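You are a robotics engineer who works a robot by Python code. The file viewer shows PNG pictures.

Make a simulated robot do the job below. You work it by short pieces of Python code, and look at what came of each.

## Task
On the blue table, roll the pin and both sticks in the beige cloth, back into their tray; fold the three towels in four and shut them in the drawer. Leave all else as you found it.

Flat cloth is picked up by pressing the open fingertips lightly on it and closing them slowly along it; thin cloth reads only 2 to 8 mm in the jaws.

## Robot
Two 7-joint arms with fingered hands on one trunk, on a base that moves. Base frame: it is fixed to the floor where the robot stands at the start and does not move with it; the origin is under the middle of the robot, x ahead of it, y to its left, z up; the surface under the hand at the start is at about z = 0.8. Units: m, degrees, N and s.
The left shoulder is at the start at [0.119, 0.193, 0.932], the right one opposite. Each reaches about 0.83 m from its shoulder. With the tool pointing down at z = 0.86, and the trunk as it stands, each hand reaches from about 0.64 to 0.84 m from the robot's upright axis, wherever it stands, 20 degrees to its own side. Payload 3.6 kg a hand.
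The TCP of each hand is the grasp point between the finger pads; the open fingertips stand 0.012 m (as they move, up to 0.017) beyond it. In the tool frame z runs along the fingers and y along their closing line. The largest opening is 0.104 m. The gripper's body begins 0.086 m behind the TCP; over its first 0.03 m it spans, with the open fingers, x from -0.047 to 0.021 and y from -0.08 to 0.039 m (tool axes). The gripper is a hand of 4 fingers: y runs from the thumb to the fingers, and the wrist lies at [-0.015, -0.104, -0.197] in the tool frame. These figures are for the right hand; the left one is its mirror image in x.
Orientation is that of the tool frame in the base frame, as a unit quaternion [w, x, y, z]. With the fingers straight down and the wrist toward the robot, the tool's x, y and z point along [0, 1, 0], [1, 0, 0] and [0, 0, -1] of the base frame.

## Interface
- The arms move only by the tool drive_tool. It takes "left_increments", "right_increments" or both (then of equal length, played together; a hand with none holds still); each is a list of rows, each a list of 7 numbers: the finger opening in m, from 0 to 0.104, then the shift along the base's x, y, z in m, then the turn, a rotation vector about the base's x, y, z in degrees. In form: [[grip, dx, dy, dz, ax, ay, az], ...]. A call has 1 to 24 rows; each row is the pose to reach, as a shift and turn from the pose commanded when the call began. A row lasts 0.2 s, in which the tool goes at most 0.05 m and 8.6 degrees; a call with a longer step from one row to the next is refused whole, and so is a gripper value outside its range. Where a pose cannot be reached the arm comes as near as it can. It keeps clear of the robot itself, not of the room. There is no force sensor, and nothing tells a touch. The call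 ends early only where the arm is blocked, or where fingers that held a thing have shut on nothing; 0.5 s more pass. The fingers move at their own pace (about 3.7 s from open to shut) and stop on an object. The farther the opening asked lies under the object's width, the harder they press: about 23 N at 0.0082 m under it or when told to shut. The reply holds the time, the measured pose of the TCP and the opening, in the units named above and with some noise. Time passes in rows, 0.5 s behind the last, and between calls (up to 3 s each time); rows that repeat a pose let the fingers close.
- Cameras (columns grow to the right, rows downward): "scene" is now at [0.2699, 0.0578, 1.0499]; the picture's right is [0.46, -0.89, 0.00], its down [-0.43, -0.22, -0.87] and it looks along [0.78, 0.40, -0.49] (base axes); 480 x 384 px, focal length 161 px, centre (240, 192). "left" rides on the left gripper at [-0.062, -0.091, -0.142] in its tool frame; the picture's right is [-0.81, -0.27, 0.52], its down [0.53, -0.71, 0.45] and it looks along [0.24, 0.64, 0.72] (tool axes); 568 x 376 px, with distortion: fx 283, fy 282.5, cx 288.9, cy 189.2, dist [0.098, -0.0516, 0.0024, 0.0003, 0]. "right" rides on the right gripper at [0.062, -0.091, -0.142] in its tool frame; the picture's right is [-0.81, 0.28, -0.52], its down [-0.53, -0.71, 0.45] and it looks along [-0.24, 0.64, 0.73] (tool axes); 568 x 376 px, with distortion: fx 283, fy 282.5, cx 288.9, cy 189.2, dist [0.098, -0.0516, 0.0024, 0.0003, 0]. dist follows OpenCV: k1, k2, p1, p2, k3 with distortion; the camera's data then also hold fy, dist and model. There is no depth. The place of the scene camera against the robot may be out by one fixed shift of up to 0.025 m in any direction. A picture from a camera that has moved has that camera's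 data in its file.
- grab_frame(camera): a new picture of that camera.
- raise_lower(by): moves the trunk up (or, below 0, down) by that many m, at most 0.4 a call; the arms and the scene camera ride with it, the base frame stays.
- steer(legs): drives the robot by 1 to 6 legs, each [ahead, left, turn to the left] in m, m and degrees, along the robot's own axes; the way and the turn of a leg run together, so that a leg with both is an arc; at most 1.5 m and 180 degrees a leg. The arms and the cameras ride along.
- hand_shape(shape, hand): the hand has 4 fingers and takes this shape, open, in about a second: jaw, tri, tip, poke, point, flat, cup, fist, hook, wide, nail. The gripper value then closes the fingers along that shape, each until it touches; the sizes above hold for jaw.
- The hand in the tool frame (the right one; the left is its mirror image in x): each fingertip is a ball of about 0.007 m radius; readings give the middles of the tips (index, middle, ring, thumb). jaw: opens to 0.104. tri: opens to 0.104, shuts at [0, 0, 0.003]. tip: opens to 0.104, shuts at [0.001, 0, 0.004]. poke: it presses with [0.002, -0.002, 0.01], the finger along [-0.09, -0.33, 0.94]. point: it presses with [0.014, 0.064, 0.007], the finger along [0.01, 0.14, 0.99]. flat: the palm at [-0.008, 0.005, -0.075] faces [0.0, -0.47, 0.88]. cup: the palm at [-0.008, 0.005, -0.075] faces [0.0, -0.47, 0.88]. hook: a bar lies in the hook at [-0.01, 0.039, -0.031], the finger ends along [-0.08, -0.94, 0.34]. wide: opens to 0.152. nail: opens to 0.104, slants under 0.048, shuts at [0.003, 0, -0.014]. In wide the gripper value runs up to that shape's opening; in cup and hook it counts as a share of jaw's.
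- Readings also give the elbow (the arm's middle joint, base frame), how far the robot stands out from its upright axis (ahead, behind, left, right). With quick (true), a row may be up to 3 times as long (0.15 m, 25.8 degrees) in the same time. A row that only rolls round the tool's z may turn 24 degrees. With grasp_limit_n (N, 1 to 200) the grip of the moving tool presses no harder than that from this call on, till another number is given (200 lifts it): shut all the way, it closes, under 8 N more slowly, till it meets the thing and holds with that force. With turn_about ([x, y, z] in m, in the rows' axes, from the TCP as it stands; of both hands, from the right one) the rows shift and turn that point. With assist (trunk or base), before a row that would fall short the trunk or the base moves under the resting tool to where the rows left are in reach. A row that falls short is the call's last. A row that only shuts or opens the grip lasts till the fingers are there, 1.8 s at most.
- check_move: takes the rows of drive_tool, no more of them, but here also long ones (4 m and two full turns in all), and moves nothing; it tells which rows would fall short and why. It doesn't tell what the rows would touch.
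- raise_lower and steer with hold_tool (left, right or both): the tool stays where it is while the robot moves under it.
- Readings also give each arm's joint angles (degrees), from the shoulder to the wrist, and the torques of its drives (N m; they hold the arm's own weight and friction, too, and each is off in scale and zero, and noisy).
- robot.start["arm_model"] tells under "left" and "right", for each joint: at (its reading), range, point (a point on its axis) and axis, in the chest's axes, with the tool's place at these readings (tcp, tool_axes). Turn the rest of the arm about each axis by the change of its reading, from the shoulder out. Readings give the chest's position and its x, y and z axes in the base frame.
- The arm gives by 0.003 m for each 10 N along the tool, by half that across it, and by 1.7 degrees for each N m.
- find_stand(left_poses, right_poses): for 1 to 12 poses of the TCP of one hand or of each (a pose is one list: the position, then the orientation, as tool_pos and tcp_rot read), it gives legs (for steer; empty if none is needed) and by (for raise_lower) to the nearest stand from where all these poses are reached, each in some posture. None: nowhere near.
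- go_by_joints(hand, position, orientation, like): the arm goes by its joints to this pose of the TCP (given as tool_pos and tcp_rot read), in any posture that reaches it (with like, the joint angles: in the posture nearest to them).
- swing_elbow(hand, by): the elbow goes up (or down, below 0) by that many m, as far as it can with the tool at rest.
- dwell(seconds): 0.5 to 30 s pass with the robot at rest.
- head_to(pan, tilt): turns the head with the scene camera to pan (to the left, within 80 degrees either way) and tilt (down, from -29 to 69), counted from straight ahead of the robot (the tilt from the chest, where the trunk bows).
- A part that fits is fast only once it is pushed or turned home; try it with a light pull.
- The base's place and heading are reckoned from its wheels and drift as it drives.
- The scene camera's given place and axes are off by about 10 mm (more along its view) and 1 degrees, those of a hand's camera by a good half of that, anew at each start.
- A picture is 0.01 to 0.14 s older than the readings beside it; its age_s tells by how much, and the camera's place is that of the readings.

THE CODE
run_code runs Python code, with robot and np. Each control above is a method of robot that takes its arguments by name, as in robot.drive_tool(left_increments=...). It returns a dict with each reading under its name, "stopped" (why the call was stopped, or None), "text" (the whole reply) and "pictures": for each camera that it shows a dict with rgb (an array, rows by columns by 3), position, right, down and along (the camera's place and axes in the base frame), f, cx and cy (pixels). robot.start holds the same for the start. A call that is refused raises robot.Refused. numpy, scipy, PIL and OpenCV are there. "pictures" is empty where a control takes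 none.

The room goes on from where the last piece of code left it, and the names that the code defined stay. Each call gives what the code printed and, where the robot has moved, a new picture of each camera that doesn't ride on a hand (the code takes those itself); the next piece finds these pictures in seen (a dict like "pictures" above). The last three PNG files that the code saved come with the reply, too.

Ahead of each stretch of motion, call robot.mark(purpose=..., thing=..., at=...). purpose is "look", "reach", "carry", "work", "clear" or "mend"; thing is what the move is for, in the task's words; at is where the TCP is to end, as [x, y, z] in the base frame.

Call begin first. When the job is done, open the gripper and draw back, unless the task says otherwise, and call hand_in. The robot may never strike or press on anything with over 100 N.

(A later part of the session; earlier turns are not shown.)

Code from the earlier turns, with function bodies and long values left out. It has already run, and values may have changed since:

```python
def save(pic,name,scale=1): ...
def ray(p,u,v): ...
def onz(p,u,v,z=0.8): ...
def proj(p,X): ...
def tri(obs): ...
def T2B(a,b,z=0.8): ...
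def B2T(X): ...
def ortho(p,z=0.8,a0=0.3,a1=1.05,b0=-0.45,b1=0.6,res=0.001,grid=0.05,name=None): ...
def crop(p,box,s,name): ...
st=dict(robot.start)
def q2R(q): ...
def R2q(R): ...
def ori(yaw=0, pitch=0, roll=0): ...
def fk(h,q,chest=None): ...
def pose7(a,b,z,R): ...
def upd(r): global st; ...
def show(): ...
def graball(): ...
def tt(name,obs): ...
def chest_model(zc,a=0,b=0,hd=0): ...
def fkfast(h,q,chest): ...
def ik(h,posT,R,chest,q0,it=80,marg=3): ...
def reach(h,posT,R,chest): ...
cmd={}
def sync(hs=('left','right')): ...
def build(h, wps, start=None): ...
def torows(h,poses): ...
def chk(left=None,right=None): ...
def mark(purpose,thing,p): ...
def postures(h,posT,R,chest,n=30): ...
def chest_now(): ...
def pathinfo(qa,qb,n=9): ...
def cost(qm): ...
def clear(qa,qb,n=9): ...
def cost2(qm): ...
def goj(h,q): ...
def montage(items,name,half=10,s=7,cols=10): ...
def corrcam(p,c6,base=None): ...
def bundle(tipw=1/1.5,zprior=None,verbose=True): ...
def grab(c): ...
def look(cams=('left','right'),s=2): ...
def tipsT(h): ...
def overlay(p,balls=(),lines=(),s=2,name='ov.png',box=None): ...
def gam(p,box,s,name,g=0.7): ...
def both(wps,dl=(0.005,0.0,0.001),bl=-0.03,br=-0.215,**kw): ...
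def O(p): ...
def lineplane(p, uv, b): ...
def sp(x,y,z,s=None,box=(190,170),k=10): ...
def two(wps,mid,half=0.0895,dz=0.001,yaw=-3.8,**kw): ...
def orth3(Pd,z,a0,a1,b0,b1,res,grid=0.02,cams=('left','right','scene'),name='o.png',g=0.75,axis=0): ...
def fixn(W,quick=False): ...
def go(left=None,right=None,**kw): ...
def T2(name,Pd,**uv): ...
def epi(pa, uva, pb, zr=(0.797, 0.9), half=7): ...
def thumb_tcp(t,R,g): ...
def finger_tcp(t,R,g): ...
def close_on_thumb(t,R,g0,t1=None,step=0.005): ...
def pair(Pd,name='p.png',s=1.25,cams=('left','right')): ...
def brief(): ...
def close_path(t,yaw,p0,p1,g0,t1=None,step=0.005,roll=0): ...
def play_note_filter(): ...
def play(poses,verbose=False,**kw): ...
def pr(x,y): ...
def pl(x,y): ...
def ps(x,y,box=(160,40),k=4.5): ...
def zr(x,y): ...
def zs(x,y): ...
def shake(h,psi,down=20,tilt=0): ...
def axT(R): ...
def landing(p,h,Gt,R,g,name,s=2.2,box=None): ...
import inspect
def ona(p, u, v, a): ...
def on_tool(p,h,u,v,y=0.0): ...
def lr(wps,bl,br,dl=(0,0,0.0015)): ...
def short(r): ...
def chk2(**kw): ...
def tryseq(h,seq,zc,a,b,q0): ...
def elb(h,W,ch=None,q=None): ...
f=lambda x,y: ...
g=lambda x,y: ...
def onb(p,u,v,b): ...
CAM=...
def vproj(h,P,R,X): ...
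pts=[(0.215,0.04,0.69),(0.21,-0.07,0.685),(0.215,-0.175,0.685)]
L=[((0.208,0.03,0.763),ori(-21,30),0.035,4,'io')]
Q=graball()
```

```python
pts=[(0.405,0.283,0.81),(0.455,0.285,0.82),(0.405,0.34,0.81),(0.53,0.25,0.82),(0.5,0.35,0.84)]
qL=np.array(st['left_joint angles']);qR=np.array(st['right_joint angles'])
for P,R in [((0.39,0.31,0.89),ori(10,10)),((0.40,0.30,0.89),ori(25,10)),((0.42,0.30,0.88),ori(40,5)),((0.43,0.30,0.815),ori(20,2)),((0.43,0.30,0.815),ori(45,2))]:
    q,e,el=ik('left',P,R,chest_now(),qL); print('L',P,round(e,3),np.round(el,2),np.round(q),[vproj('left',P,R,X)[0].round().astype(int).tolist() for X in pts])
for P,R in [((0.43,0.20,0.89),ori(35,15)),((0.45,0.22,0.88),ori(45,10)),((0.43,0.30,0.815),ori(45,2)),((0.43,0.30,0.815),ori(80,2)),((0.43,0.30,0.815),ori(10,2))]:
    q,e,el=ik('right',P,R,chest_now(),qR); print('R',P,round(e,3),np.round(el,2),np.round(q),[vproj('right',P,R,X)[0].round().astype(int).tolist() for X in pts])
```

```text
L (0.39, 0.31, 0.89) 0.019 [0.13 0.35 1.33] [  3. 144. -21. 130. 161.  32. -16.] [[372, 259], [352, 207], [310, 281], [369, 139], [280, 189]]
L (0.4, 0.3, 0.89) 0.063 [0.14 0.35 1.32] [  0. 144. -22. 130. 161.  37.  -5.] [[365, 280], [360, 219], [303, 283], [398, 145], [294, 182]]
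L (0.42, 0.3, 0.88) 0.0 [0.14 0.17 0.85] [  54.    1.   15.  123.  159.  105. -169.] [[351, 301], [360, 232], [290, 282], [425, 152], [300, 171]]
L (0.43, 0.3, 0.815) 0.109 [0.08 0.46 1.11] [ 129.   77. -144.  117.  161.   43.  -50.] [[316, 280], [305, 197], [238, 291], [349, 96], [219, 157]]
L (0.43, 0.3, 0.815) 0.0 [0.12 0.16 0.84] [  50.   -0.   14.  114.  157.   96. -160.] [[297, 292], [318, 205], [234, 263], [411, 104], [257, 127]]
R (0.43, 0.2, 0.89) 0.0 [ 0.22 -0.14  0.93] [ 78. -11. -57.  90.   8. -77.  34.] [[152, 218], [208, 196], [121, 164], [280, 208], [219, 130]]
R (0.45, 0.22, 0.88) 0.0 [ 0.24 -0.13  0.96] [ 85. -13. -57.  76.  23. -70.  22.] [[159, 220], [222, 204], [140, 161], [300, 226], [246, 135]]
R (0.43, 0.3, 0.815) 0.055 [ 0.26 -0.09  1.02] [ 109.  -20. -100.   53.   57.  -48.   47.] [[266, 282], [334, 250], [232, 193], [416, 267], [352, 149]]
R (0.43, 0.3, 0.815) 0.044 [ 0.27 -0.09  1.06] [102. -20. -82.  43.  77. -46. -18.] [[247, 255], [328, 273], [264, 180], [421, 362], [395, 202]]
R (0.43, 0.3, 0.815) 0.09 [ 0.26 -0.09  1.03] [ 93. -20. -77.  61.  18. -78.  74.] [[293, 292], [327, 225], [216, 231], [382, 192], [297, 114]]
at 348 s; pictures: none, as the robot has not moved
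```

```python
show()
for yaw in (15,30,45):
  for P in [(0.42,0.29,0.885),(0.44,0.27,0.885)]:
    L=[((0.26,0.07,0.82),ori(-8,35),0.04,3,'i'),((0.36,0.18,0.875),ori(yaw*0.6,25),0.04,4),(P,ori(yaw,12),0.04,4,'o')]
    print(yaw,P,chk2(left=L)[:200],elb('left',L))
```

```text
left pos [0.2064 0.0295 0.762 ] ypr [-20.9  29.9  -0.1] gap 0.0336 elbow [-0.061   0.3826  0.913 ] q [13.6, 51.3, -59.8, 142.5, 124.9, 53.5, -107.3]
right pos [ 0.3552 -0.3791  0.9106] ypr [ 0.2 35.1 -0.1] gap 0.0394 elbow [-0.1171 -0.4806  0.971 ] q [-12.9, 50.0, 34.4, 141.1, 22.1, -36.4, 38.9]
robot [-0.0847 -0.0339] 0.6 chest [-0.0236 -0.0379  1.133 ] bow 31.3 travel [-0.355, 0.181] out [0.48, 0.27, 0.49, 0.52] head [0.0, 50.0] t 348.1 stopped None
15 (0.42, 0.29, 0.885) left hand would fall short: row 2, 3, 4, 5, 6, 7, 8, 9, 10, 11 (row 2: joint 4 at its end (1 is at the shoulder); short by 0.031 m and 5.0 degrees; another posture of the arm reaches the last pose; wi [(0.032, 0.37, 141), (0.045, 0.24, 141), (0.07, 0.18, 129)]
15 (0.44, 0.27, 0.885) left hand would fall short: row 2, 3, 4, 5, 6, 7, 8, 9, 10, 11 (row 2: joint 4 at its end (1 is at the shoulder); short by 0.031 m and 5.0 degrees; another posture of the arm reaches the last pose; wi [(0.032, 0.37, 141), (0.045, 0.24, 141), (0.06, 0.17, 126)]
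30 (0.42, 0.29, 0.885) left hand would fall short: row 2, 3, 4, 5, 6, 7, 8, 9, 10, 11 (row 2: joint 4 at its end (1 is at the shoulder); short by 0.031 m and 5.0 degrees; another posture of the arm reaches the last pose; wi [(0.032, 0.37, 141), (0.03, 0.29, 141), (0.019, 0.17, 128)]
30 (0.44, 0.27, 0.885) left hand would fall short: row 2, 3, 4, 5, 6, 7, 8, 9, 10, 11 (row 2: joint 4 at its end (1 is at the shoulder); short by 0.031 m and 5.0 degrees; another posture of the arm reaches the last pose; wi [(0.032, 0.37, 141), (0.03, 0.29, 141), (0.009, 0.17, 125)]
45 (0.42, 0.29, 0.885) left hand would fall short: row 2, 3, 4, 5, 6, 7, 8, 9, 10, 11 (row 2: joint 4 at its end (1 is at the shoulder); short by 0.031 m and 5.0 degrees; another posture of the arm reaches the last pose; wi [(0.032, 0.37, 141), (0.019, 0.29, 141), (0.0, 0.23, 125)]
45 (0.44, 0.27, 0.885) left hand would fall short: row 2, 3, 4, 5, 6, 7, 8, 9, 10, 11 (row 2: joint 4 at its end (1 is at the shoulder); short by 0.031 m and 5.0 degrees; another posture of the arm reaches the last pose; wi [(0.032, 0.37, 141), (0.019, 0.29, 141), (0.0, 0.23, 121)]
at 348 s; pictures: scene
```

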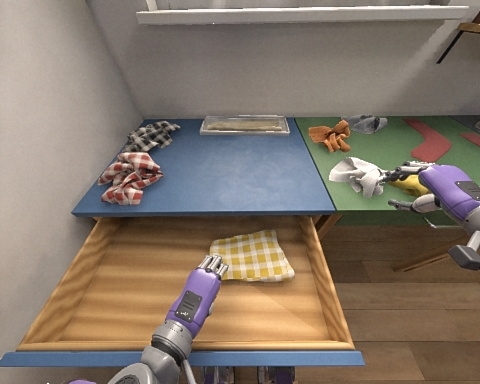

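```python
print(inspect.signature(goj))
ch=chest_model(1.2233,-0.0847,-0.0339,0.6)
qs,e,el=ik('left',(0.206,0.03,0.852),cmd['left'][1],ch,np.array(st['left_joint angles'])); print(np.round(qs),e,el)
print(fkfast('left',qs,ch))
for P,R in [((0.42,0.27,0.90),ori(20,12)),((0.42,0.29,0.90),ori(30,12)),((0.43,0.30,0.815),ori(30,2)),((0.43,0.30,0.815),ori(0,2)),((0.43,0.30,0.815),ori(60,2))]:
    qe,e,el=ik('left',P,R,ch,np.array([45,10,-10,115,-20,-70,30.])); print(P,np.round(qe),round(e,3),np.round(el,2))
```

```text
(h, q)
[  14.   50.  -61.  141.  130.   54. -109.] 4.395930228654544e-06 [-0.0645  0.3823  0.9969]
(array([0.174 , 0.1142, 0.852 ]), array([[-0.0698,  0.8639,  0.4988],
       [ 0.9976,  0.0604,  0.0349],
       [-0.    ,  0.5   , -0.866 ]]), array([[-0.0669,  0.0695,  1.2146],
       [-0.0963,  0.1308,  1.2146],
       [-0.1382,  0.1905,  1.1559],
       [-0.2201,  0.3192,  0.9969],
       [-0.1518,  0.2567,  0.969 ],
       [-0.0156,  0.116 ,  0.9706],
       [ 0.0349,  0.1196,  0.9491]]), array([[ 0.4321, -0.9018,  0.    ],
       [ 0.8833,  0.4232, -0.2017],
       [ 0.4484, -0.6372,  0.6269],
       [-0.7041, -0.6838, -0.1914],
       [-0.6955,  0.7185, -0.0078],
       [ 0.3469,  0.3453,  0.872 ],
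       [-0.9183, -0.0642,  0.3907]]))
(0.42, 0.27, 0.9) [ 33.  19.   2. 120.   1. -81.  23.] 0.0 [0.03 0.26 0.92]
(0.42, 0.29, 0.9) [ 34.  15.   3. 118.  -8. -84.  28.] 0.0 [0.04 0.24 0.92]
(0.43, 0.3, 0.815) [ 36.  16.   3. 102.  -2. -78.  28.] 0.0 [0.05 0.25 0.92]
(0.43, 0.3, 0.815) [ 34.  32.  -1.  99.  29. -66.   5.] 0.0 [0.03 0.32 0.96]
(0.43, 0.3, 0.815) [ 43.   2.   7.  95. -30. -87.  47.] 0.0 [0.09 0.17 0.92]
at 348 s; pictures: none, as the robot has not moved
```

```python
def trace(h,qs,qe,ch,n=11):
    for t in np.linspace(0,1,n):
        q=qs+(qe-qs)*t; o=fkfast(h,q,ch)
        R=o[1]; sx=-1 if h=='left' else 1
        cam=o[0]+R@np.array([0.062*sx,-0.091,-0.142])
        print(round(t,1),np.round(B2T(o[0]),3),'cam',np.round(B2T(cam),2),'wrist',np.round(B2T(o[2][5]),2),'elb',np.round(B2T(o[2][3]),2))
qe,e,el=ik('left',(0.41,0.27,0.91),ori(20,12),ch,np.array([45,10,-10,115,-20,-70,30.]))
trace('left',qs,qe,ch)
```

```text
0.0 [0.206 0.03  0.852] cam [0.04 0.03 0.93] wrist [0.03 0.11 0.97] elb [-0.06  0.38  1.  ]
0.1 [ 0.255 -0.002  0.922] cam [0.08 0.02 0.95] wrist [0.07 0.11 0.97] elb [-0.06  0.37  0.99]
0.2 [ 0.276 -0.028  0.979] cam [0.1  0.02 0.97] wrist [0.1  0.11 0.98] elb [-0.05  0.36  0.97]
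0.3 [ 0.284 -0.047  1.012] cam [0.12 0.02 0.98] wrist [0.13 0.12 0.99] elb [-0.04  0.35  0.96]
0.4 [ 0.294 -0.055  1.017] cam [0.14 0.03 0.98] wrist [0.16 0.13 1.  ] elb [-0.03  0.34  0.96]
0.5 [ 0.316 -0.047  1.003] cam [0.16 0.05 0.99] wrist [0.19 0.14 1.02] elb [-0.02  0.32  0.95]
0.6 [ 0.349 -0.018  0.978] cam [0.19 0.07 0.99] wrist [0.21 0.15 1.03] elb [-0.01  0.31  0.94]
0.7 [0.386 0.034 0.953] cam [0.22 0.09 1.  ] wrist [0.23 0.17 1.04] elb [-0.    0.3   0.94]
0.8 [0.415 0.106 0.934] cam [0.25 0.11 1.01] wrist [0.25 0.19 1.06] elb [0.01 0.29 0.93]
0.9 [0.425 0.189 0.92 ] cam [0.29 0.13 1.02] wrist [0.26 0.21 1.07] elb [0.02 0.27 0.93]
1.0 [0.41 0.27 0.91] cam [0.32 0.17 1.03] wrist [0.27 0.24 1.08] elb [0.03 0.26 0.92]
at 348 s; pictures: none, as the robot has not moved
```

```python
mark('reach','red towel',(0.41,0.27,0.91))
upd(robot.raise_lower(by=0.09)); sync(('left','right')); show()
qe,e,el=ik('left',(0.41,0.27,0.91),ori(20,12),chest_now(),qe)
goj('left',qe); sync(('left','right')); cmd['left'][2]=0.035; cmd['right'][2]=0.04
show()
Q=graball(); gam(Q['left'],(100,50,568,376),2.6,'l.png',0.85)
```

```text
left pos [0.2058 0.0297 0.8509] ypr [-21.   29.7  -0.1] gap 0.0336 elbow [-0.0495  0.3861  1.005 ] q [14.8, 52.5, -64.6, 140.9, 128.8, 55.8, -105.3]
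right pos [ 0.3553 -0.3788  0.9998] ypr [ 0.3 35.1 -0.1] gap 0.0394 elbow [-0.1132 -0.4558  1.016 ] q [-7.4, 43.4, 28.8, 138.1, 29.5, -42.0, 24.7]
robot [-0.0848 -0.0338] 0.6 chest [-0.0444 -0.0381  1.2235] bow 23.8 travel [-0.445, 0.091] out [0.48, 0.26, 0.5, 0.49] head [0.0, 50.0] t 349.7 stopped None
left pos [0.4102 0.2703 0.9098] ypr [19.9 12.1 -0.3] gap 0.0336 elbow [0.0271 0.2544 0.923 ] q [28.9, 18.0, 5.1, 123.4, 2.4, -82.8, 21.1]
right pos [ 0.3552 -0.3789  1.0008] ypr [ 0.3 35.2 -0. ] gap 0.0394 elbow [-0.1133 -0.4558  1.017 ] q [-7.4, 43.4, 28.9, 138.2, 29.5, -42.0, 24.8]
robot [-0.0848 -0.0338] 0.6 chest [-0.0442 -0.0381  1.2235] bow 23.8 travel [-0.445, 0.091] out [0.55, 0.26, 0.36, 0.49] head [0.0, 50.0] t 353.2 stopped None
at 353 s; pictures: scene, l.png
```

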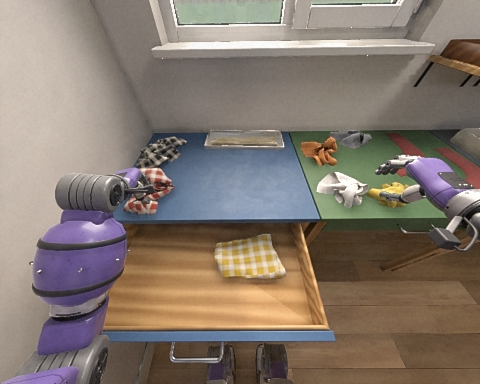

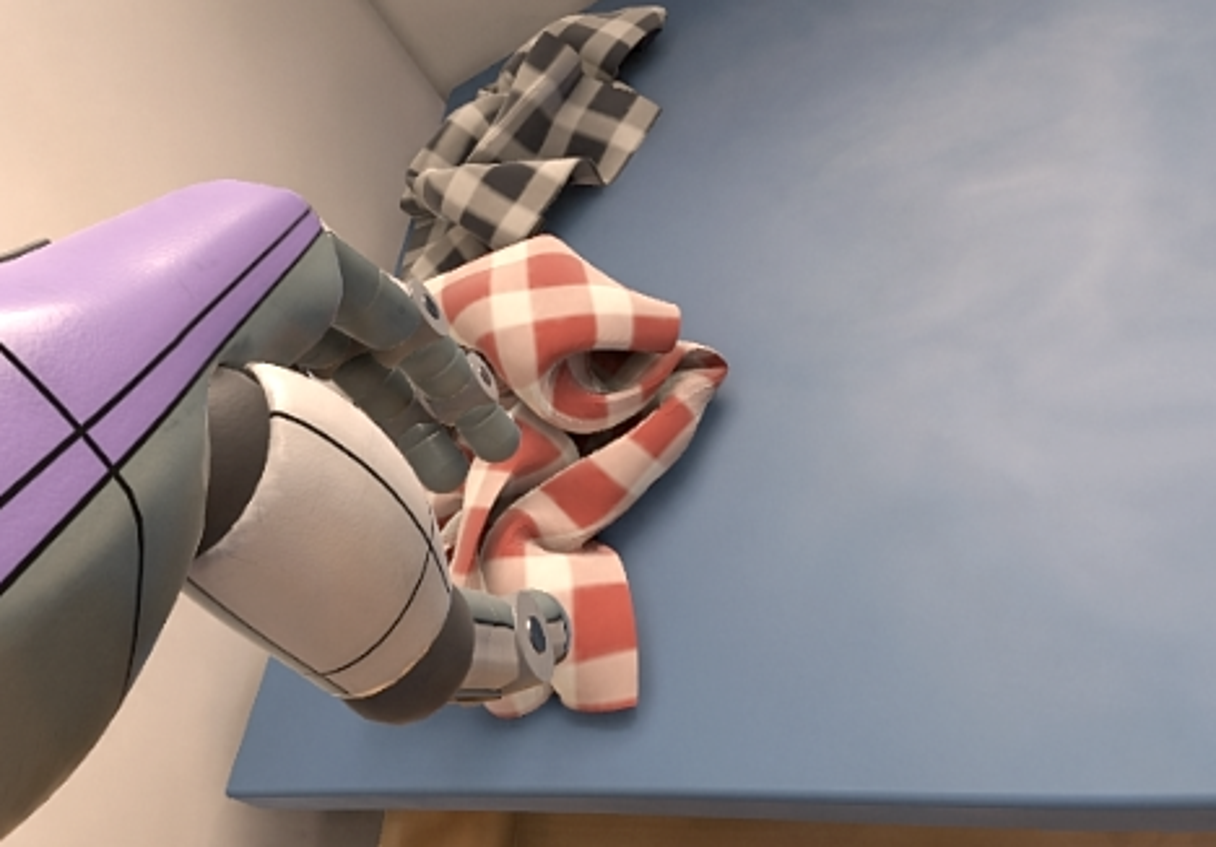

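```python
g=lambda x,y:(100+x/2.6,50+y/2.6)
for z in (0.81,0.825): print(z,[np.round(B2T(onz(Q['left'],*g(*p),z)),3).tolist() for p in [(637,705),(632,620),(612,550),(545,550)]])
mark('reach','red towel',(0.428,0.297,0.82))
Rp=ori(12,3)
go(left=[((0.425,0.293,0.855),Rp,0.052,4,'i'),((0.428,0.296,0.819),Rp,0.052,3,'o')]); brief()
Q=graball(); gam(Q['left'],(200,120,450,340),4,'l.png',0.85)
```

```text
0.81 [[0.403, 0.284, 0.81], [0.43, 0.286, 0.81], [0.457, 0.294, 0.81], [0.462, 0.323, 0.81]]
0.825 [[0.398, 0.277, 0.825], [0.423, 0.278, 0.825], [0.448, 0.286, 0.825], [0.453, 0.313, 0.825]]
left [0.4274 0.2955 0.8193] gap 0.0518 err [-0.6 -0.5  0.3] elb [0.03 0.27 0.93]
right [ 0.3552 -0.3789  1.0009] gap 0.0394 err [0.  0.  0.1] elb [-0.11 -0.46  1.02]
at 355 s; pictures: scene, l.png
```

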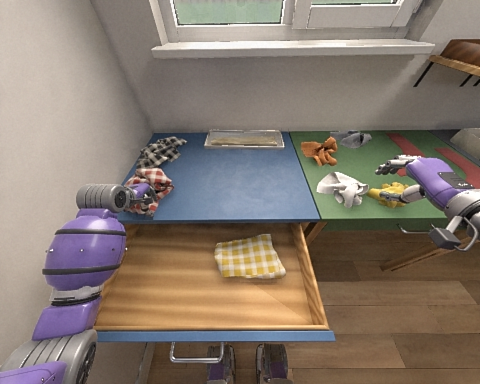

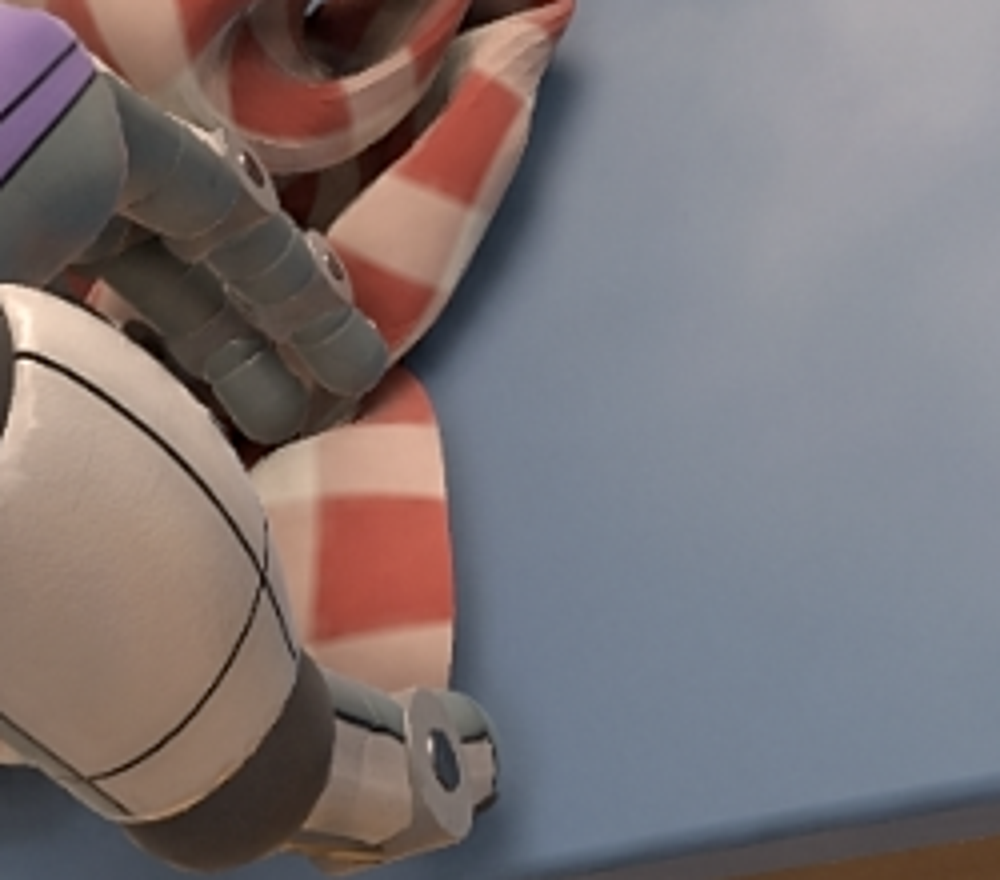

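```python
go(left=[((0.427,0.303,0.816),Rp,0.045,2),(None,None,0.012,6),(None,None,0.0,3),(None,None,0.0,1)],grasp_limit_n=14); brief()
Q=graball(); gam(Q['left'],(200,120,450,340),4,'l.png',0.85)
L=[((0.44,0.27,0.92),ori(10,15),0.0,4,'i'),((0.50,0.15,1.12),ori(8,42),0.0,6),((0.55,0.02,1.335),ori(0,62),0.0,8,'o')]
print(chk2(left=L),elb('left',L))
```

```text
left [0.4266 0.3022 0.8161] gap 0.0054 err [-0.4 -0.8  0.1] elb [0.03 0.28 0.93]
right [ 0.3554 -0.3789  1.0008] gap 0.0394 err [0.1 0.  0. ] elb [-0.11 -0.46  1.02]
every row is in reach [(0.0, 0.27, 118), (0.0, 0.21, 127), (0.0, 0.14, 109)]
at 358 s; pictures: scene, l.png
```

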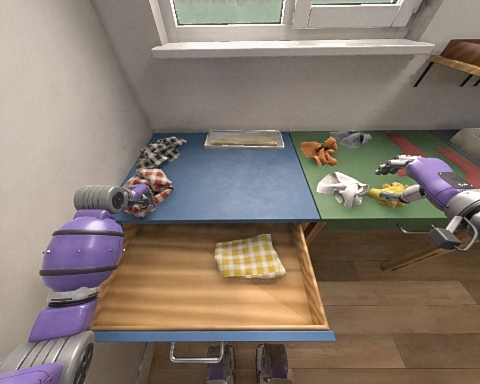

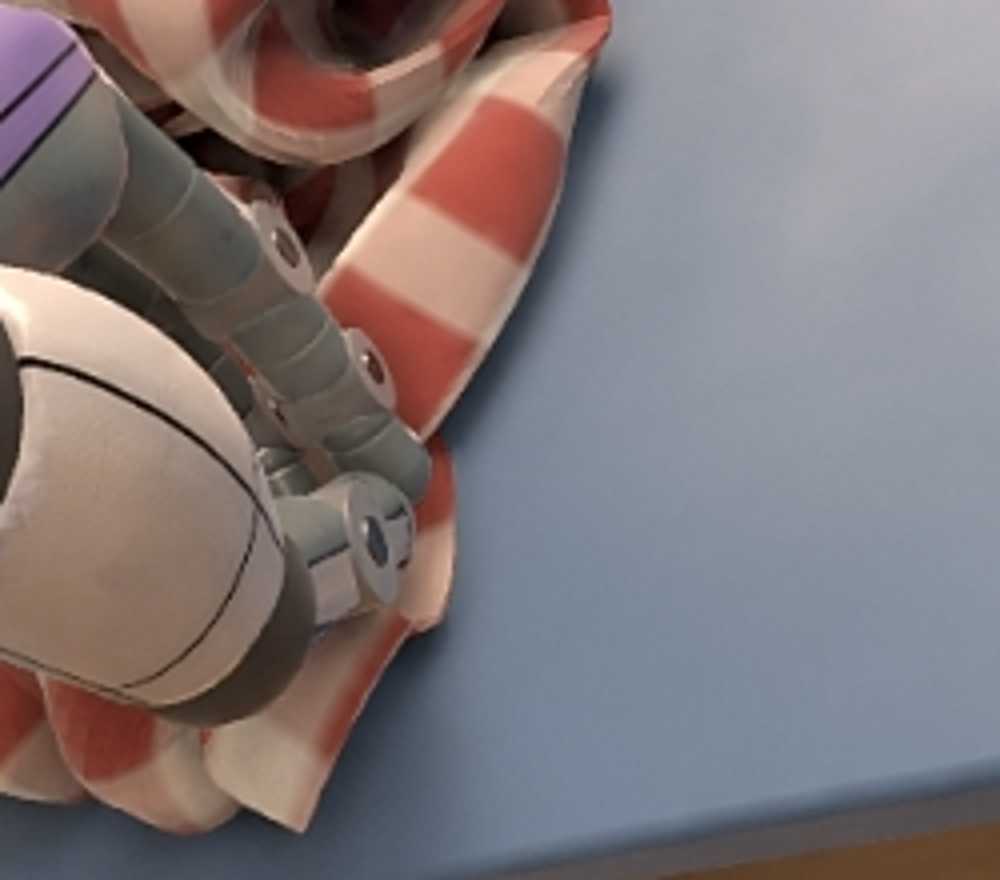

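```python
mark('carry','red towel',(0.55,0.02,1.335))
go(left=[((0.43,0.297,0.865),ori(12,8),0.0,4,'io')]); brief()
Q=graball(); gam(Q['left'],(200,120,450,376),4,'l.png',0.85)
```

```text
NOTE ['stopped in row 4 (left hand): the held thing left the tool; the commanded pose is now the measured one']
STOPPED stopped in row 4 (left hand): the held thing left the tool; the commanded pose is now the measured one
left [0.4292 0.296  0.8655] gap 0.0 err [0. 0. 0.] elb [0.03 0.28 0.93]
right [ 0.3553 -0.3788  1.0009] gap 0.0394 err [0.  0.1 0.1] elb [-0.11 -0.46  1.02]
Traceback (most recent call last):
  File "code156", line 2, in <module>
    go(left=[((0.43,0.297,0.865),ori(12,8),0.0,4,'io')]); brief()
    ~~^^^^^^^^^^^^^^^^^^^^^^^^^^^^^^^^^^^^^^^^^^^^^^^^^^
  File "code70", line 16, in go
    return play({h:build(h,W[h]) for h in W},**kw)
  File "code77", line 21, in play
    print('STOPPED',r['stopped']); sync(list(poses)); brief(); raise RuntimeError('stopped')
                                                               ^^^^^^^^^^^^^^^^^^^^^^^^^^^^^
RuntimeError: stopped
at 360 s; pictures: scene
```

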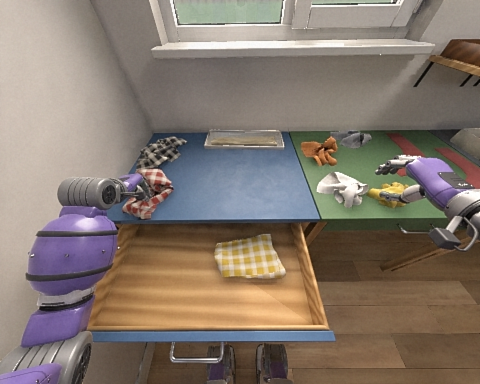

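```python
Q=graball(); gam(Q['left'],(200,120,450,376),4,'l.png',0.85); gam(Q['scene'],(110,160,190,228),12,'s.png',0.85)
```

```text
at 360 s; pictures: l.png, s.png
```

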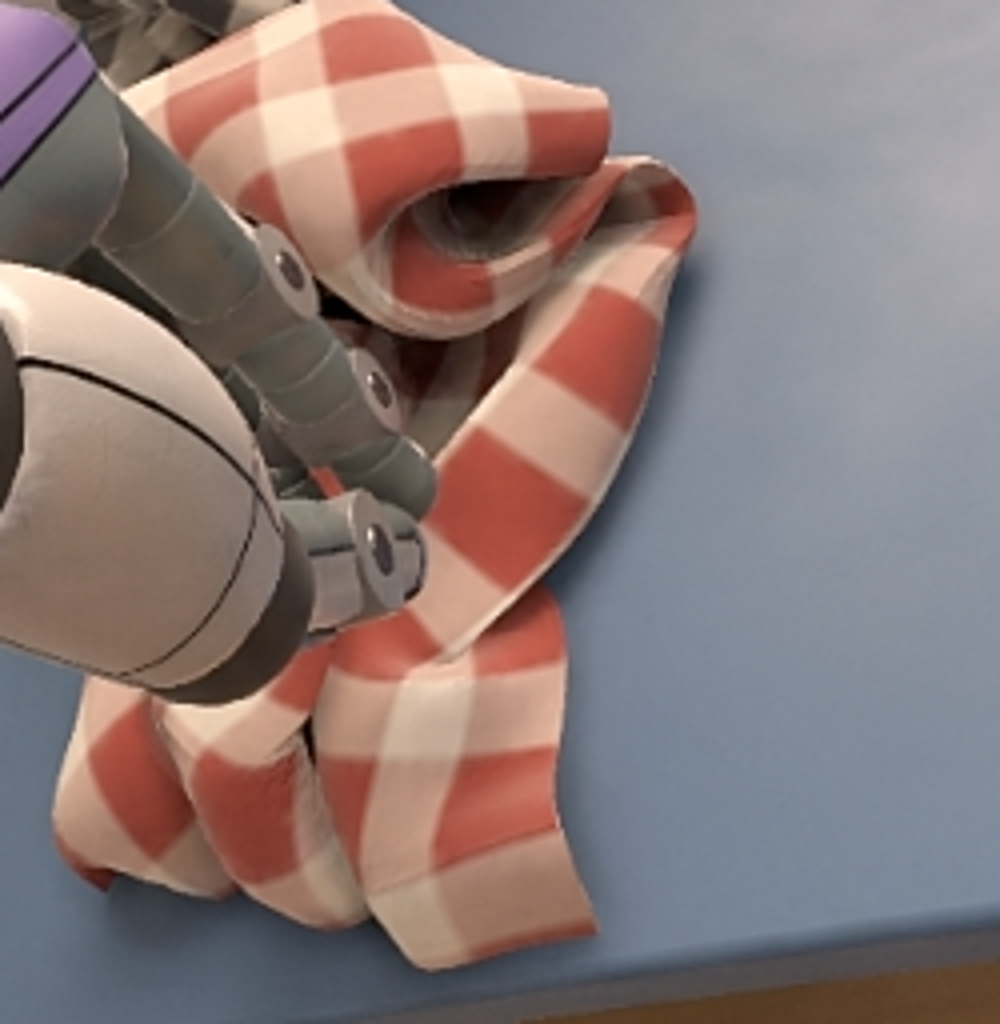

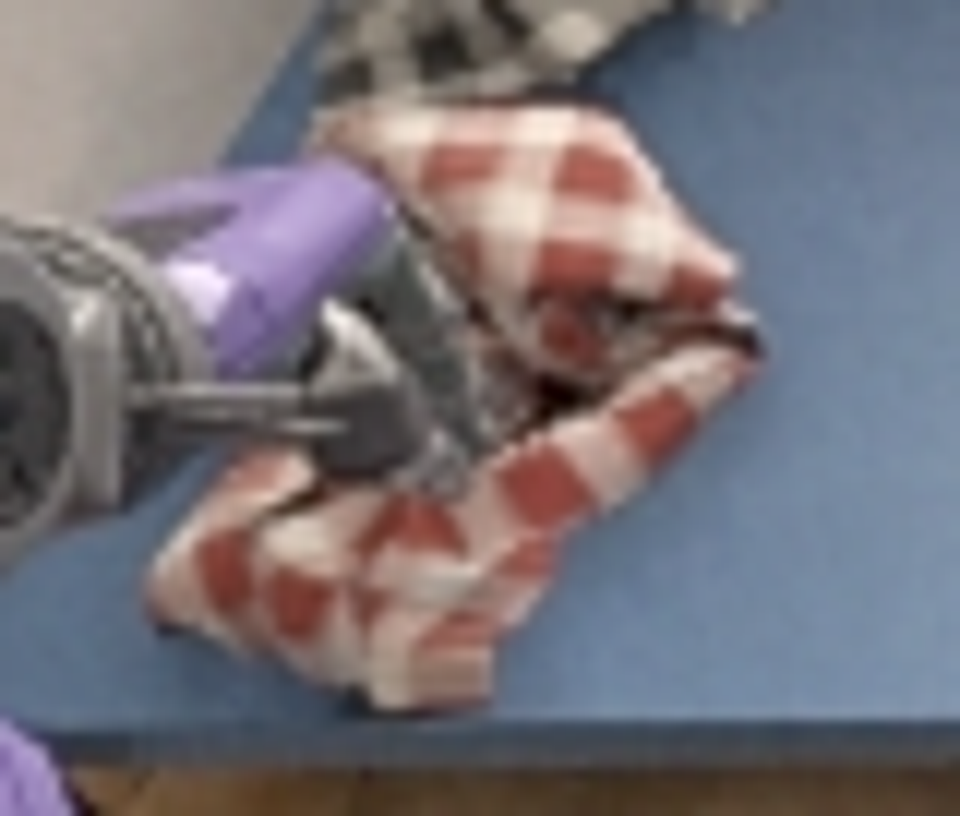

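```python
gam(Q['left'],(270,280,370,376),10,'l.png',0.9); gam(Q['scene'],(130,200,165,225),28,'s.png',0.85)
g=lambda x,y:(200+x/4,120+y/4); f=lambda x,y:(110+x/12,160+y/12)
tt('tip',[(Q['left'],*g(598,935)),(Q['scene'],*f(492,703))])
tt('tip l',[(Q['left'],*g(425,967)),(Q['scene'],*f(378,706))])
tt('crease',[(Q['left'],*g(557,828)),(Q['scene'],*f(490,648))])
for z in (0.802,0.81,0.82): print(z,[np.round(B2T(onz(Q['left'],*g(*p),z)),3).tolist() for p in [(598,935),(425,967),(557,828),(565,665),(600,950)]])
print(np.round(B2T(onz(Q['left'],*g(700,965),0.80)),3))
```

```text
tip [0.3869 0.2942 0.8025] [0.0012 0.0012]
tip l [0.3858 0.3259 0.8044] [0.0004 0.0004]
crease [0.3997 0.2944 0.8125] [0.0009 0.0009]
0.802 [[0.386, 0.296, 0.802], [0.386, 0.328, 0.802], [0.403, 0.3, 0.802], [0.429, 0.294, 0.802], [0.384, 0.296, 0.802]]
0.81 [[0.385, 0.292, 0.81], [0.384, 0.323, 0.81], [0.4, 0.296, 0.81], [0.425, 0.29, 0.81], [0.383, 0.292, 0.81]]
0.82 [[0.382, 0.288, 0.82], [0.382, 0.317, 0.82], [0.397, 0.292, 0.82], [0.421, 0.286, 0.82], [0.38, 0.288, 0.82]]
[0.381 0.281 0.8  ]
at 360 s; pictures: l.png, s.png
```

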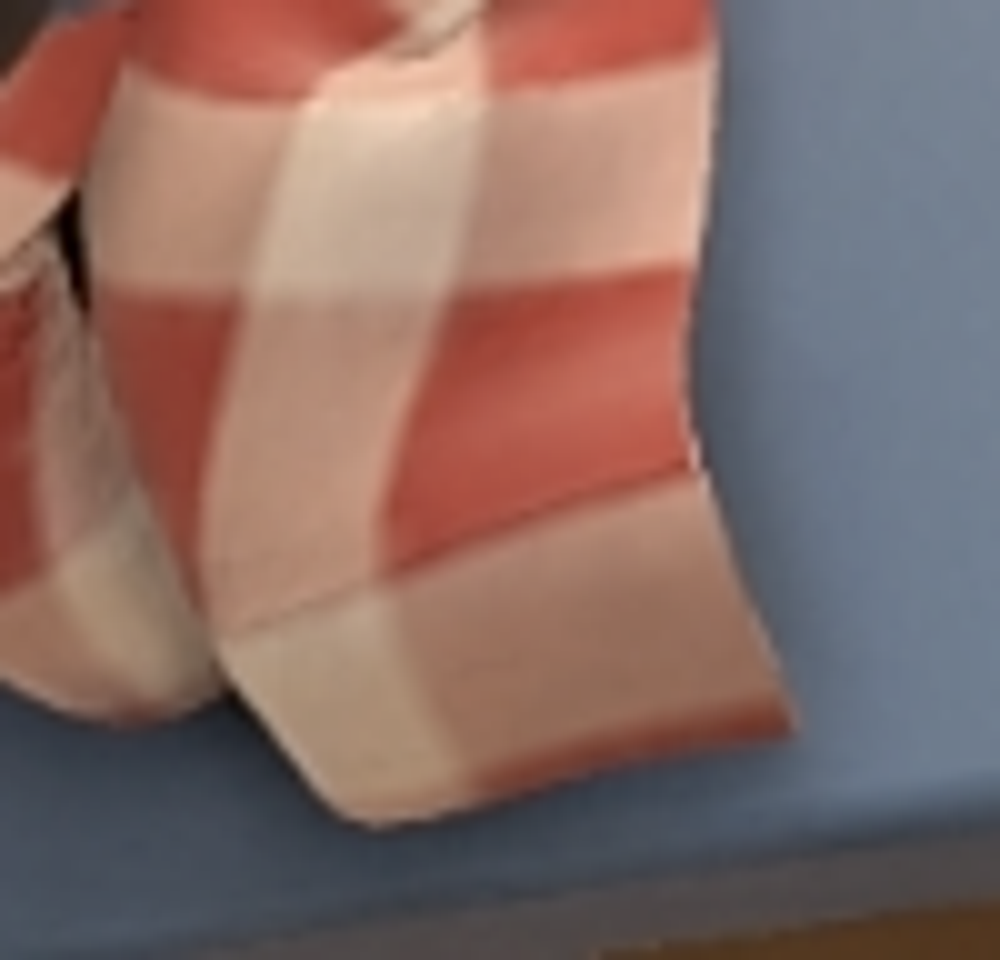

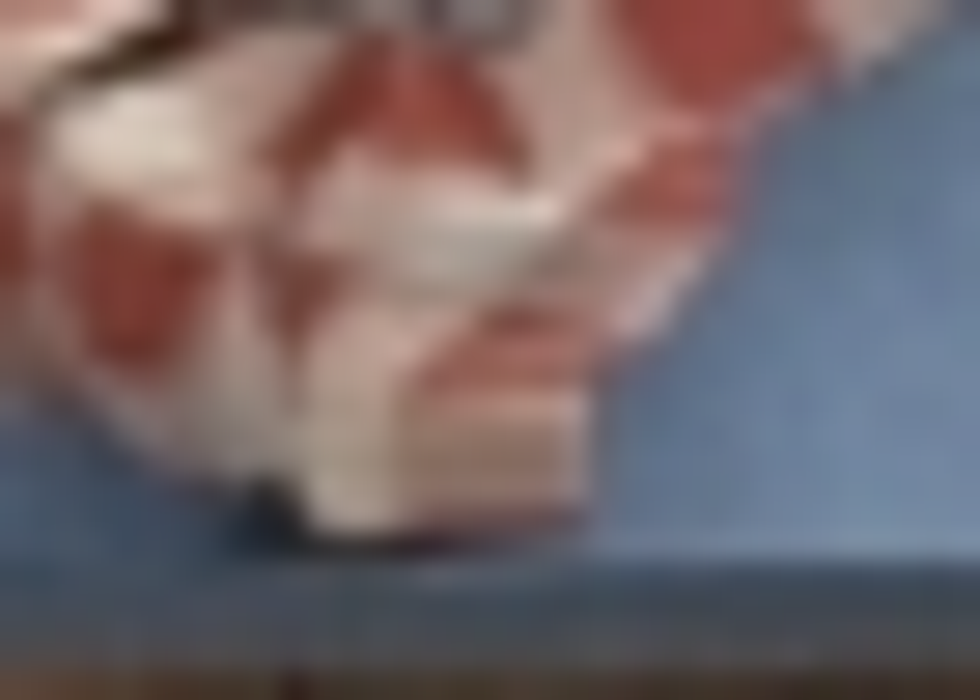

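```python
def Fpose(h,F,R,g):
    sx=-1 if h=='left' else 1
    return np.array(F)-axT(R).T@np.array([0.006*sx,g/2+0.007,0.004])
def Tpos(P,R,g): return np.array(P)+axT(R).T@np.array([0,-g/2-0.008,0.003])
mark('mend','red towel',(0.375,0.305,0.803))
W=[]
for F,R,g,n,e in [((0.412,0.305,0.845),ori(25,28),0.05,8,'io'),((0.416,0.306,0.8075),ori(25,32),0.05,4,'io')]:
    P=Fpose('left',F,R,g); W.append((P,R,g,n,e)); print(np.round(P,3),np.round(Tpos(P,R,g),3))
print(chk2(left=W),elb('left',W))
go(left=W); brief(); print(tipsT('left'))
Q=graball(); gam(Q['left'],(220,150,420,340),5,'l.png',0.85)
```

```text
[0.382 0.298 0.834] [0.357 0.286 0.815]
[0.387 0.299 0.794] [0.363 0.288 0.774]
every row is in reach [(0.0, 0.19, 118), (0.0, 0.17, 109)]
left [0.3872 0.2989 0.7972] gap 0.0483 err [ 0.2 -0.2  3.3] elb [-0.08  0.21  0.91]
right [ 0.3549 -0.379   1.0008] gap 0.0394 err [-0.4 -0.1  0. ] elb [-0.11 -0.46  1.02]
[[0.4167 0.3056 0.8108]
 [0.4101 0.3218 0.8116]
 [0.4001 0.3362 0.815 ]
 [0.3644 0.2882 0.7777]]
at 363 s; pictures: scene, l.png
```

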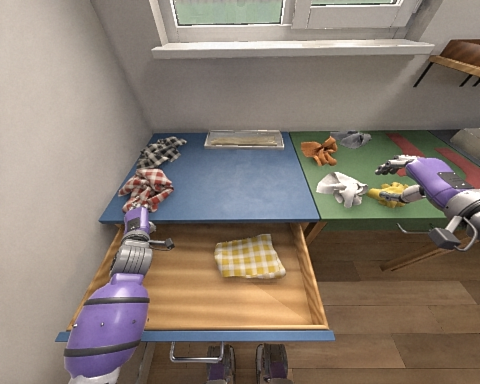

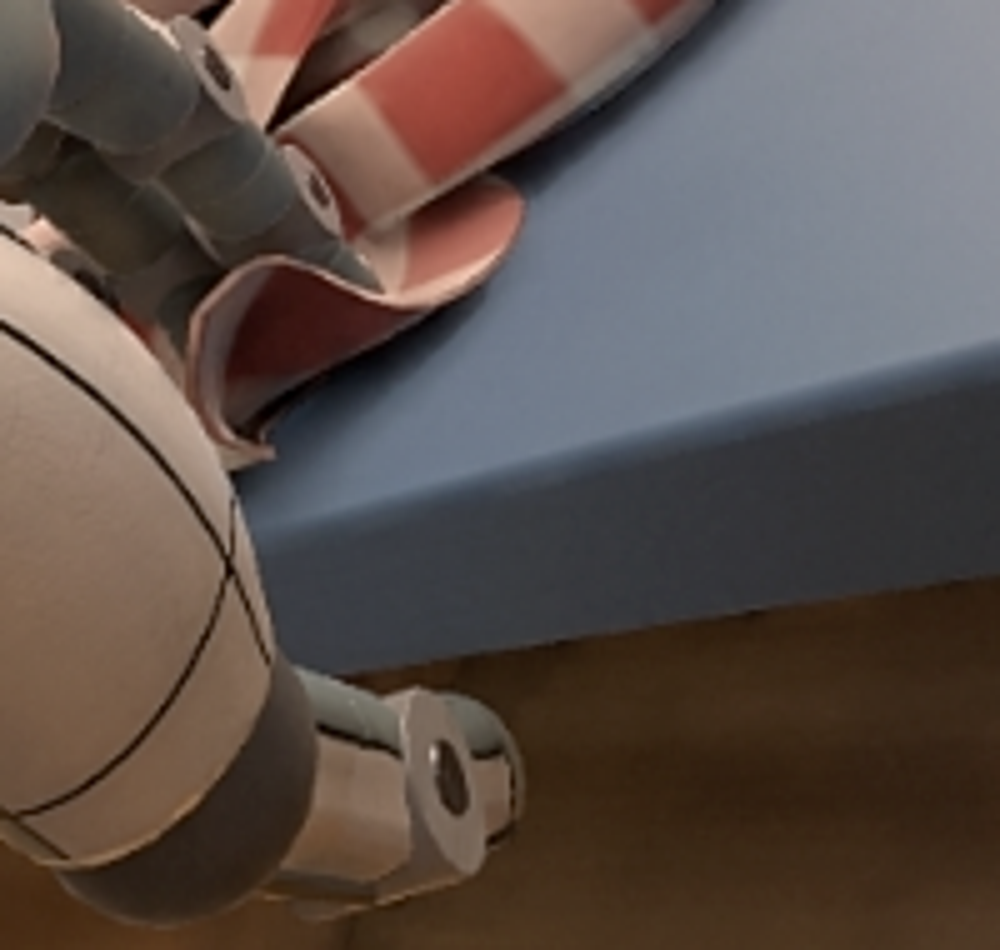

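```python
W=[]
for F,R,g,n,e in [((0.387,0.305,0.808),ori(25,45),0.036,6,'io')]:
    P=Fpose('left',F,R,g); W.append((P,R,g,n,e)); print(np.round(P,3),np.round(Tpos(P,R,g),3))
print(chk2(left=W),elb('left',W))
go(left=W); brief(); print(tipsT('left'))
Q=graball(); gam(Q['left'],(220,150,420,340),5,'l.png',0.85)
```

```text
[0.366 0.302 0.793] [0.351 0.295 0.773]
every row is in reach [(0.0, 0.12, 104)]
left [0.3663 0.3007 0.7944] gap 0.0362 err [ 0.4 -1.1  1.2] elb [-0.11  0.26  0.93]
right [ 0.3552 -0.379   1.0009] gap 0.0394 err [-0.  -0.1  0.1] elb [-0.11 -0.46  1.02]
[[0.3884 0.3042 0.8099]
 [0.3816 0.3198 0.81  ]
 [0.3722 0.3328 0.8109]
 [0.3516 0.2937 0.7736]]
at 365 s; pictures: scene, l.png
```

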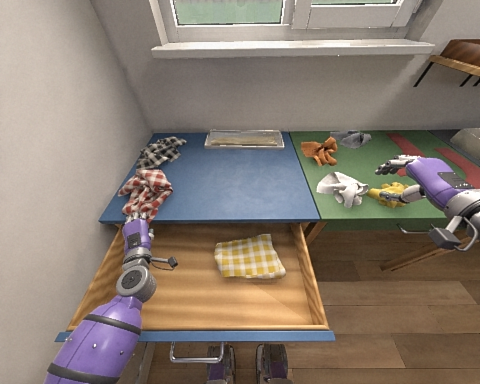

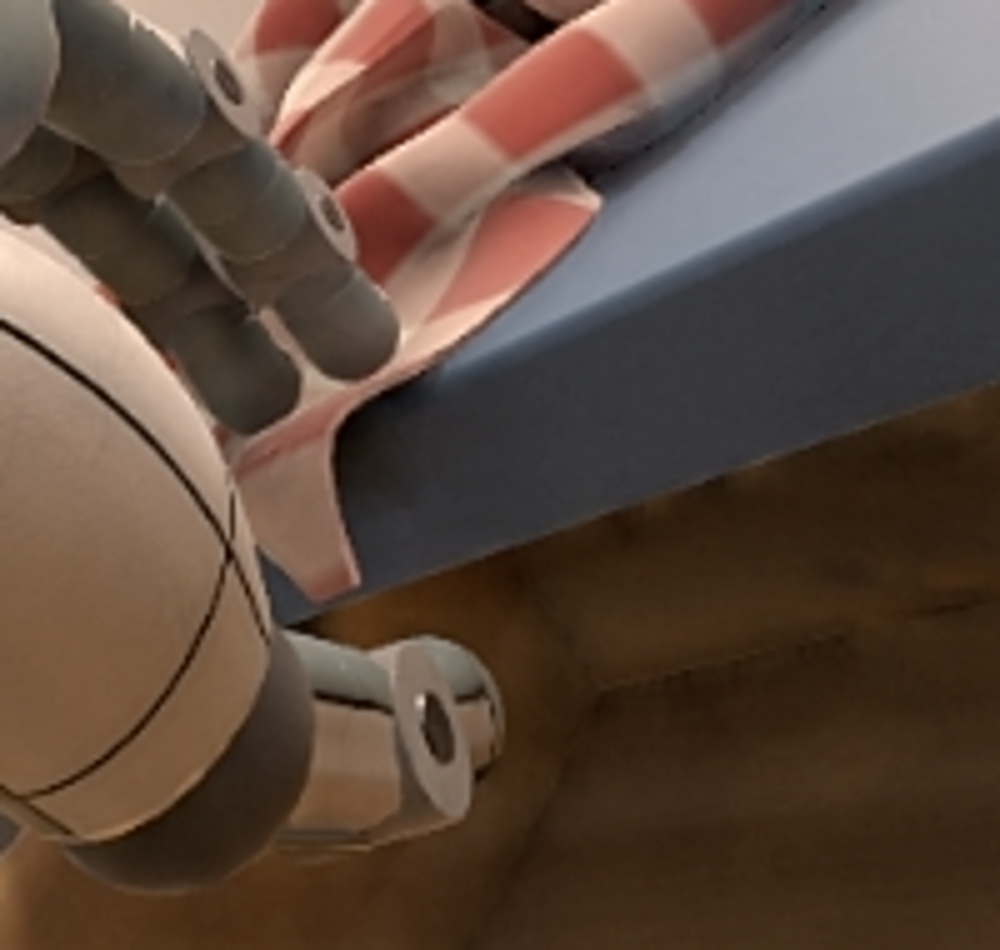

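```python
g=lambda x,y:(220+x/5,150+y/5)
def onplane(p,u,v,ax,val):
    C=B2T(np.array(p['position'])); X=B2T(onz(p,u,v,p['position'][2]-0.1))
    t=(val-C[ax])/(X[ax]-C[ax]); return C+t*(X-C)
for b in (0.29,0.295,0.30):
    print(b,[np.round(onplane(Q['left'],*g(*p),1,b),3).tolist() for p in [(358,585),(333,440),(440,355),(600,200)]])
print(np.round(onplane(Q['left'],*g(440,355),2,0.803),3),np.round(B2T(np.array(Q['left']['position'])),3))
gam(Q['scene'],(125,205,165,235),24,'s.png',0.85)
```

```text
0.29 [[0.35, 0.29, 0.792], [0.36, 0.29, 0.805], [0.384, 0.29, 0.803], [0.438, 0.29, 0.801]]
0.295 [[0.355, 0.295, 0.79], [0.365, 0.295, 0.804], [0.39, 0.295, 0.801], [0.446, 0.295, 0.799]]
0.3 [[0.359, 0.3, 0.788], [0.37, 0.3, 0.803], [0.396, 0.3, 0.8], [0.454, 0.3, 0.797]]
[0.383 0.29  0.803] [0.247 0.176 0.837]
at 365 s; pictures: s.png
```

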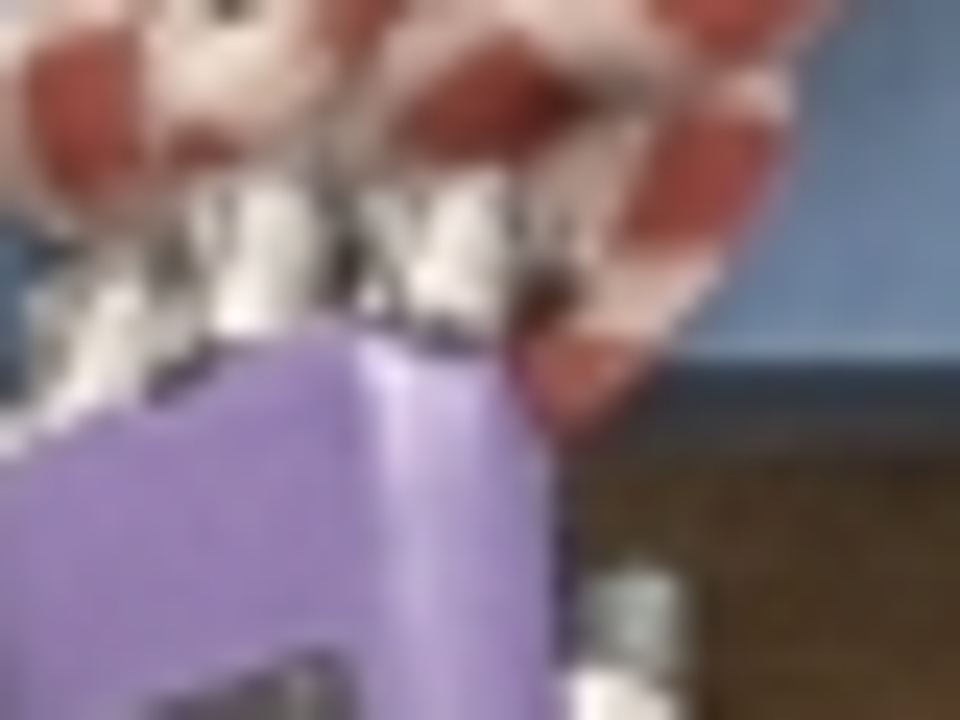

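```python
W=[]
for F,R,g,n,e in [((0.386,0.305,0.8085),ori(25,46),0.016,5,''),((0.381,0.305,0.8095),ori(25,48),0.0,4,'')]:
    P=Fpose('left',F,R,g); W.append((P,R,g,n,e))
W.append((None,None,0.0,2))
go(left=W,grasp_limit_n=14); brief()
mark('carry','red towel',(0.55,0.02,1.335))
go(left=[((0.372,0.295,0.86),ori(22,48),0.0,4,'io')]); brief()
Q=graball(); gam(Q['left'],(220,150,470,376),4,'l.png',0.85)
```

```text
left [0.3718 0.3069 0.8072] gap 0.0106 err [ 0.3 -0.3  0.2] elb [-0.11  0.26  0.93]
right [ 0.3554 -0.3789  1.0009] gap 0.0394 err [0.1 0.  0.1] elb [-0.11 -0.46  1.02]
left [0.3719 0.2952 0.8597] gap 0.0096 err [-0.1  0.2 -0.3] elb [-0.12  0.28  0.94]
right [ 0.3554 -0.3789  1.0008] gap 0.0394 err [0.1 0.  0. ] elb [-0.11 -0.46  1.02]
at 369 s; pictures: scene, l.png
```

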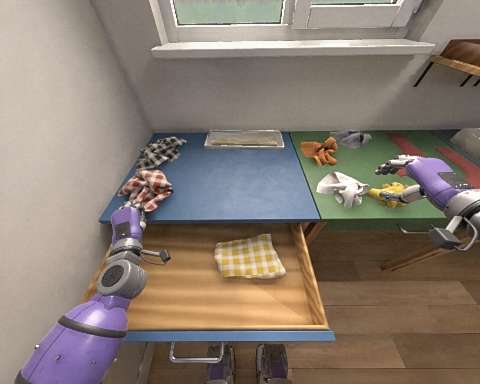

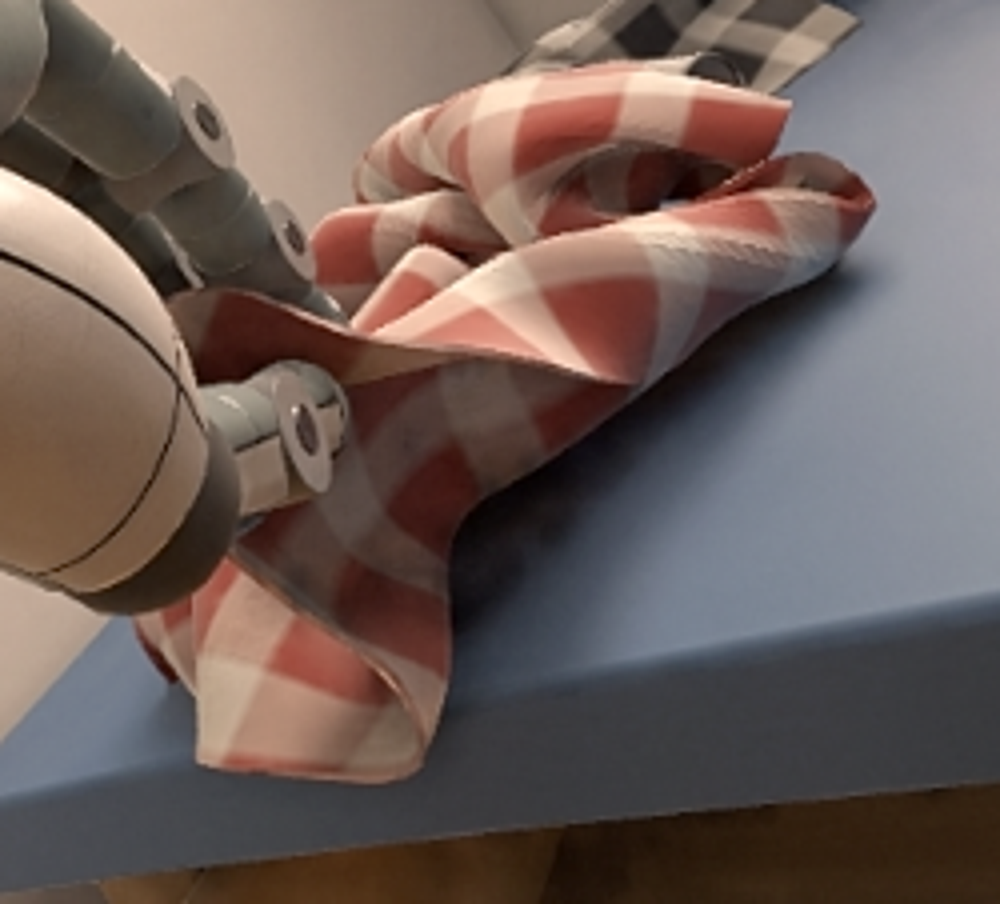

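```python
L=[((0.45,0.27,0.96),ori(16,45),0.0,4,'i'),((0.53,0.16,1.15),ori(8,52),0.0,6),((0.56,0.03,1.345),ori(0,62),0.0,8,'o')]
Rr=[(None,None,0.04,4),((0.47,-0.21,0.96),shake('right',55,22),0.04,14,'io')]
print(chk2(left=L,right=Rr),elb('left',L),elb('right',Rr))
go(left=L,right=Rr); upd(robot.dwell(seconds=2)); brief()
Q=graball(); gam(Q['right'],(0,0,568,376),2,'r.png',0.8); gam(Q['scene'],(150,0,330,230),4.5,'s.png',0.85); gam(Q['left'],(200,150,470,376),3,'l.png',0.8)
```

```text
every row is in reach [(0.0, 0.34, 123), (0.0, 0.3, 122), (0.0, 0.21, 107)] [(0.0, -0.46, 138), (0.0, -0.31, 116)]
left [0.5599 0.0303 1.345 ] gap 0.0074 err [-0.1  0.3  0. ] elb [0.27 0.21 1.12]
right [ 0.4699 -0.2099  0.96  ] gap 0.0394 err [-0.1  0.1  0. ] elb [ 0.01 -0.3   0.91]
at 376 s; pictures: scene, r.png, s.png, l.png
```

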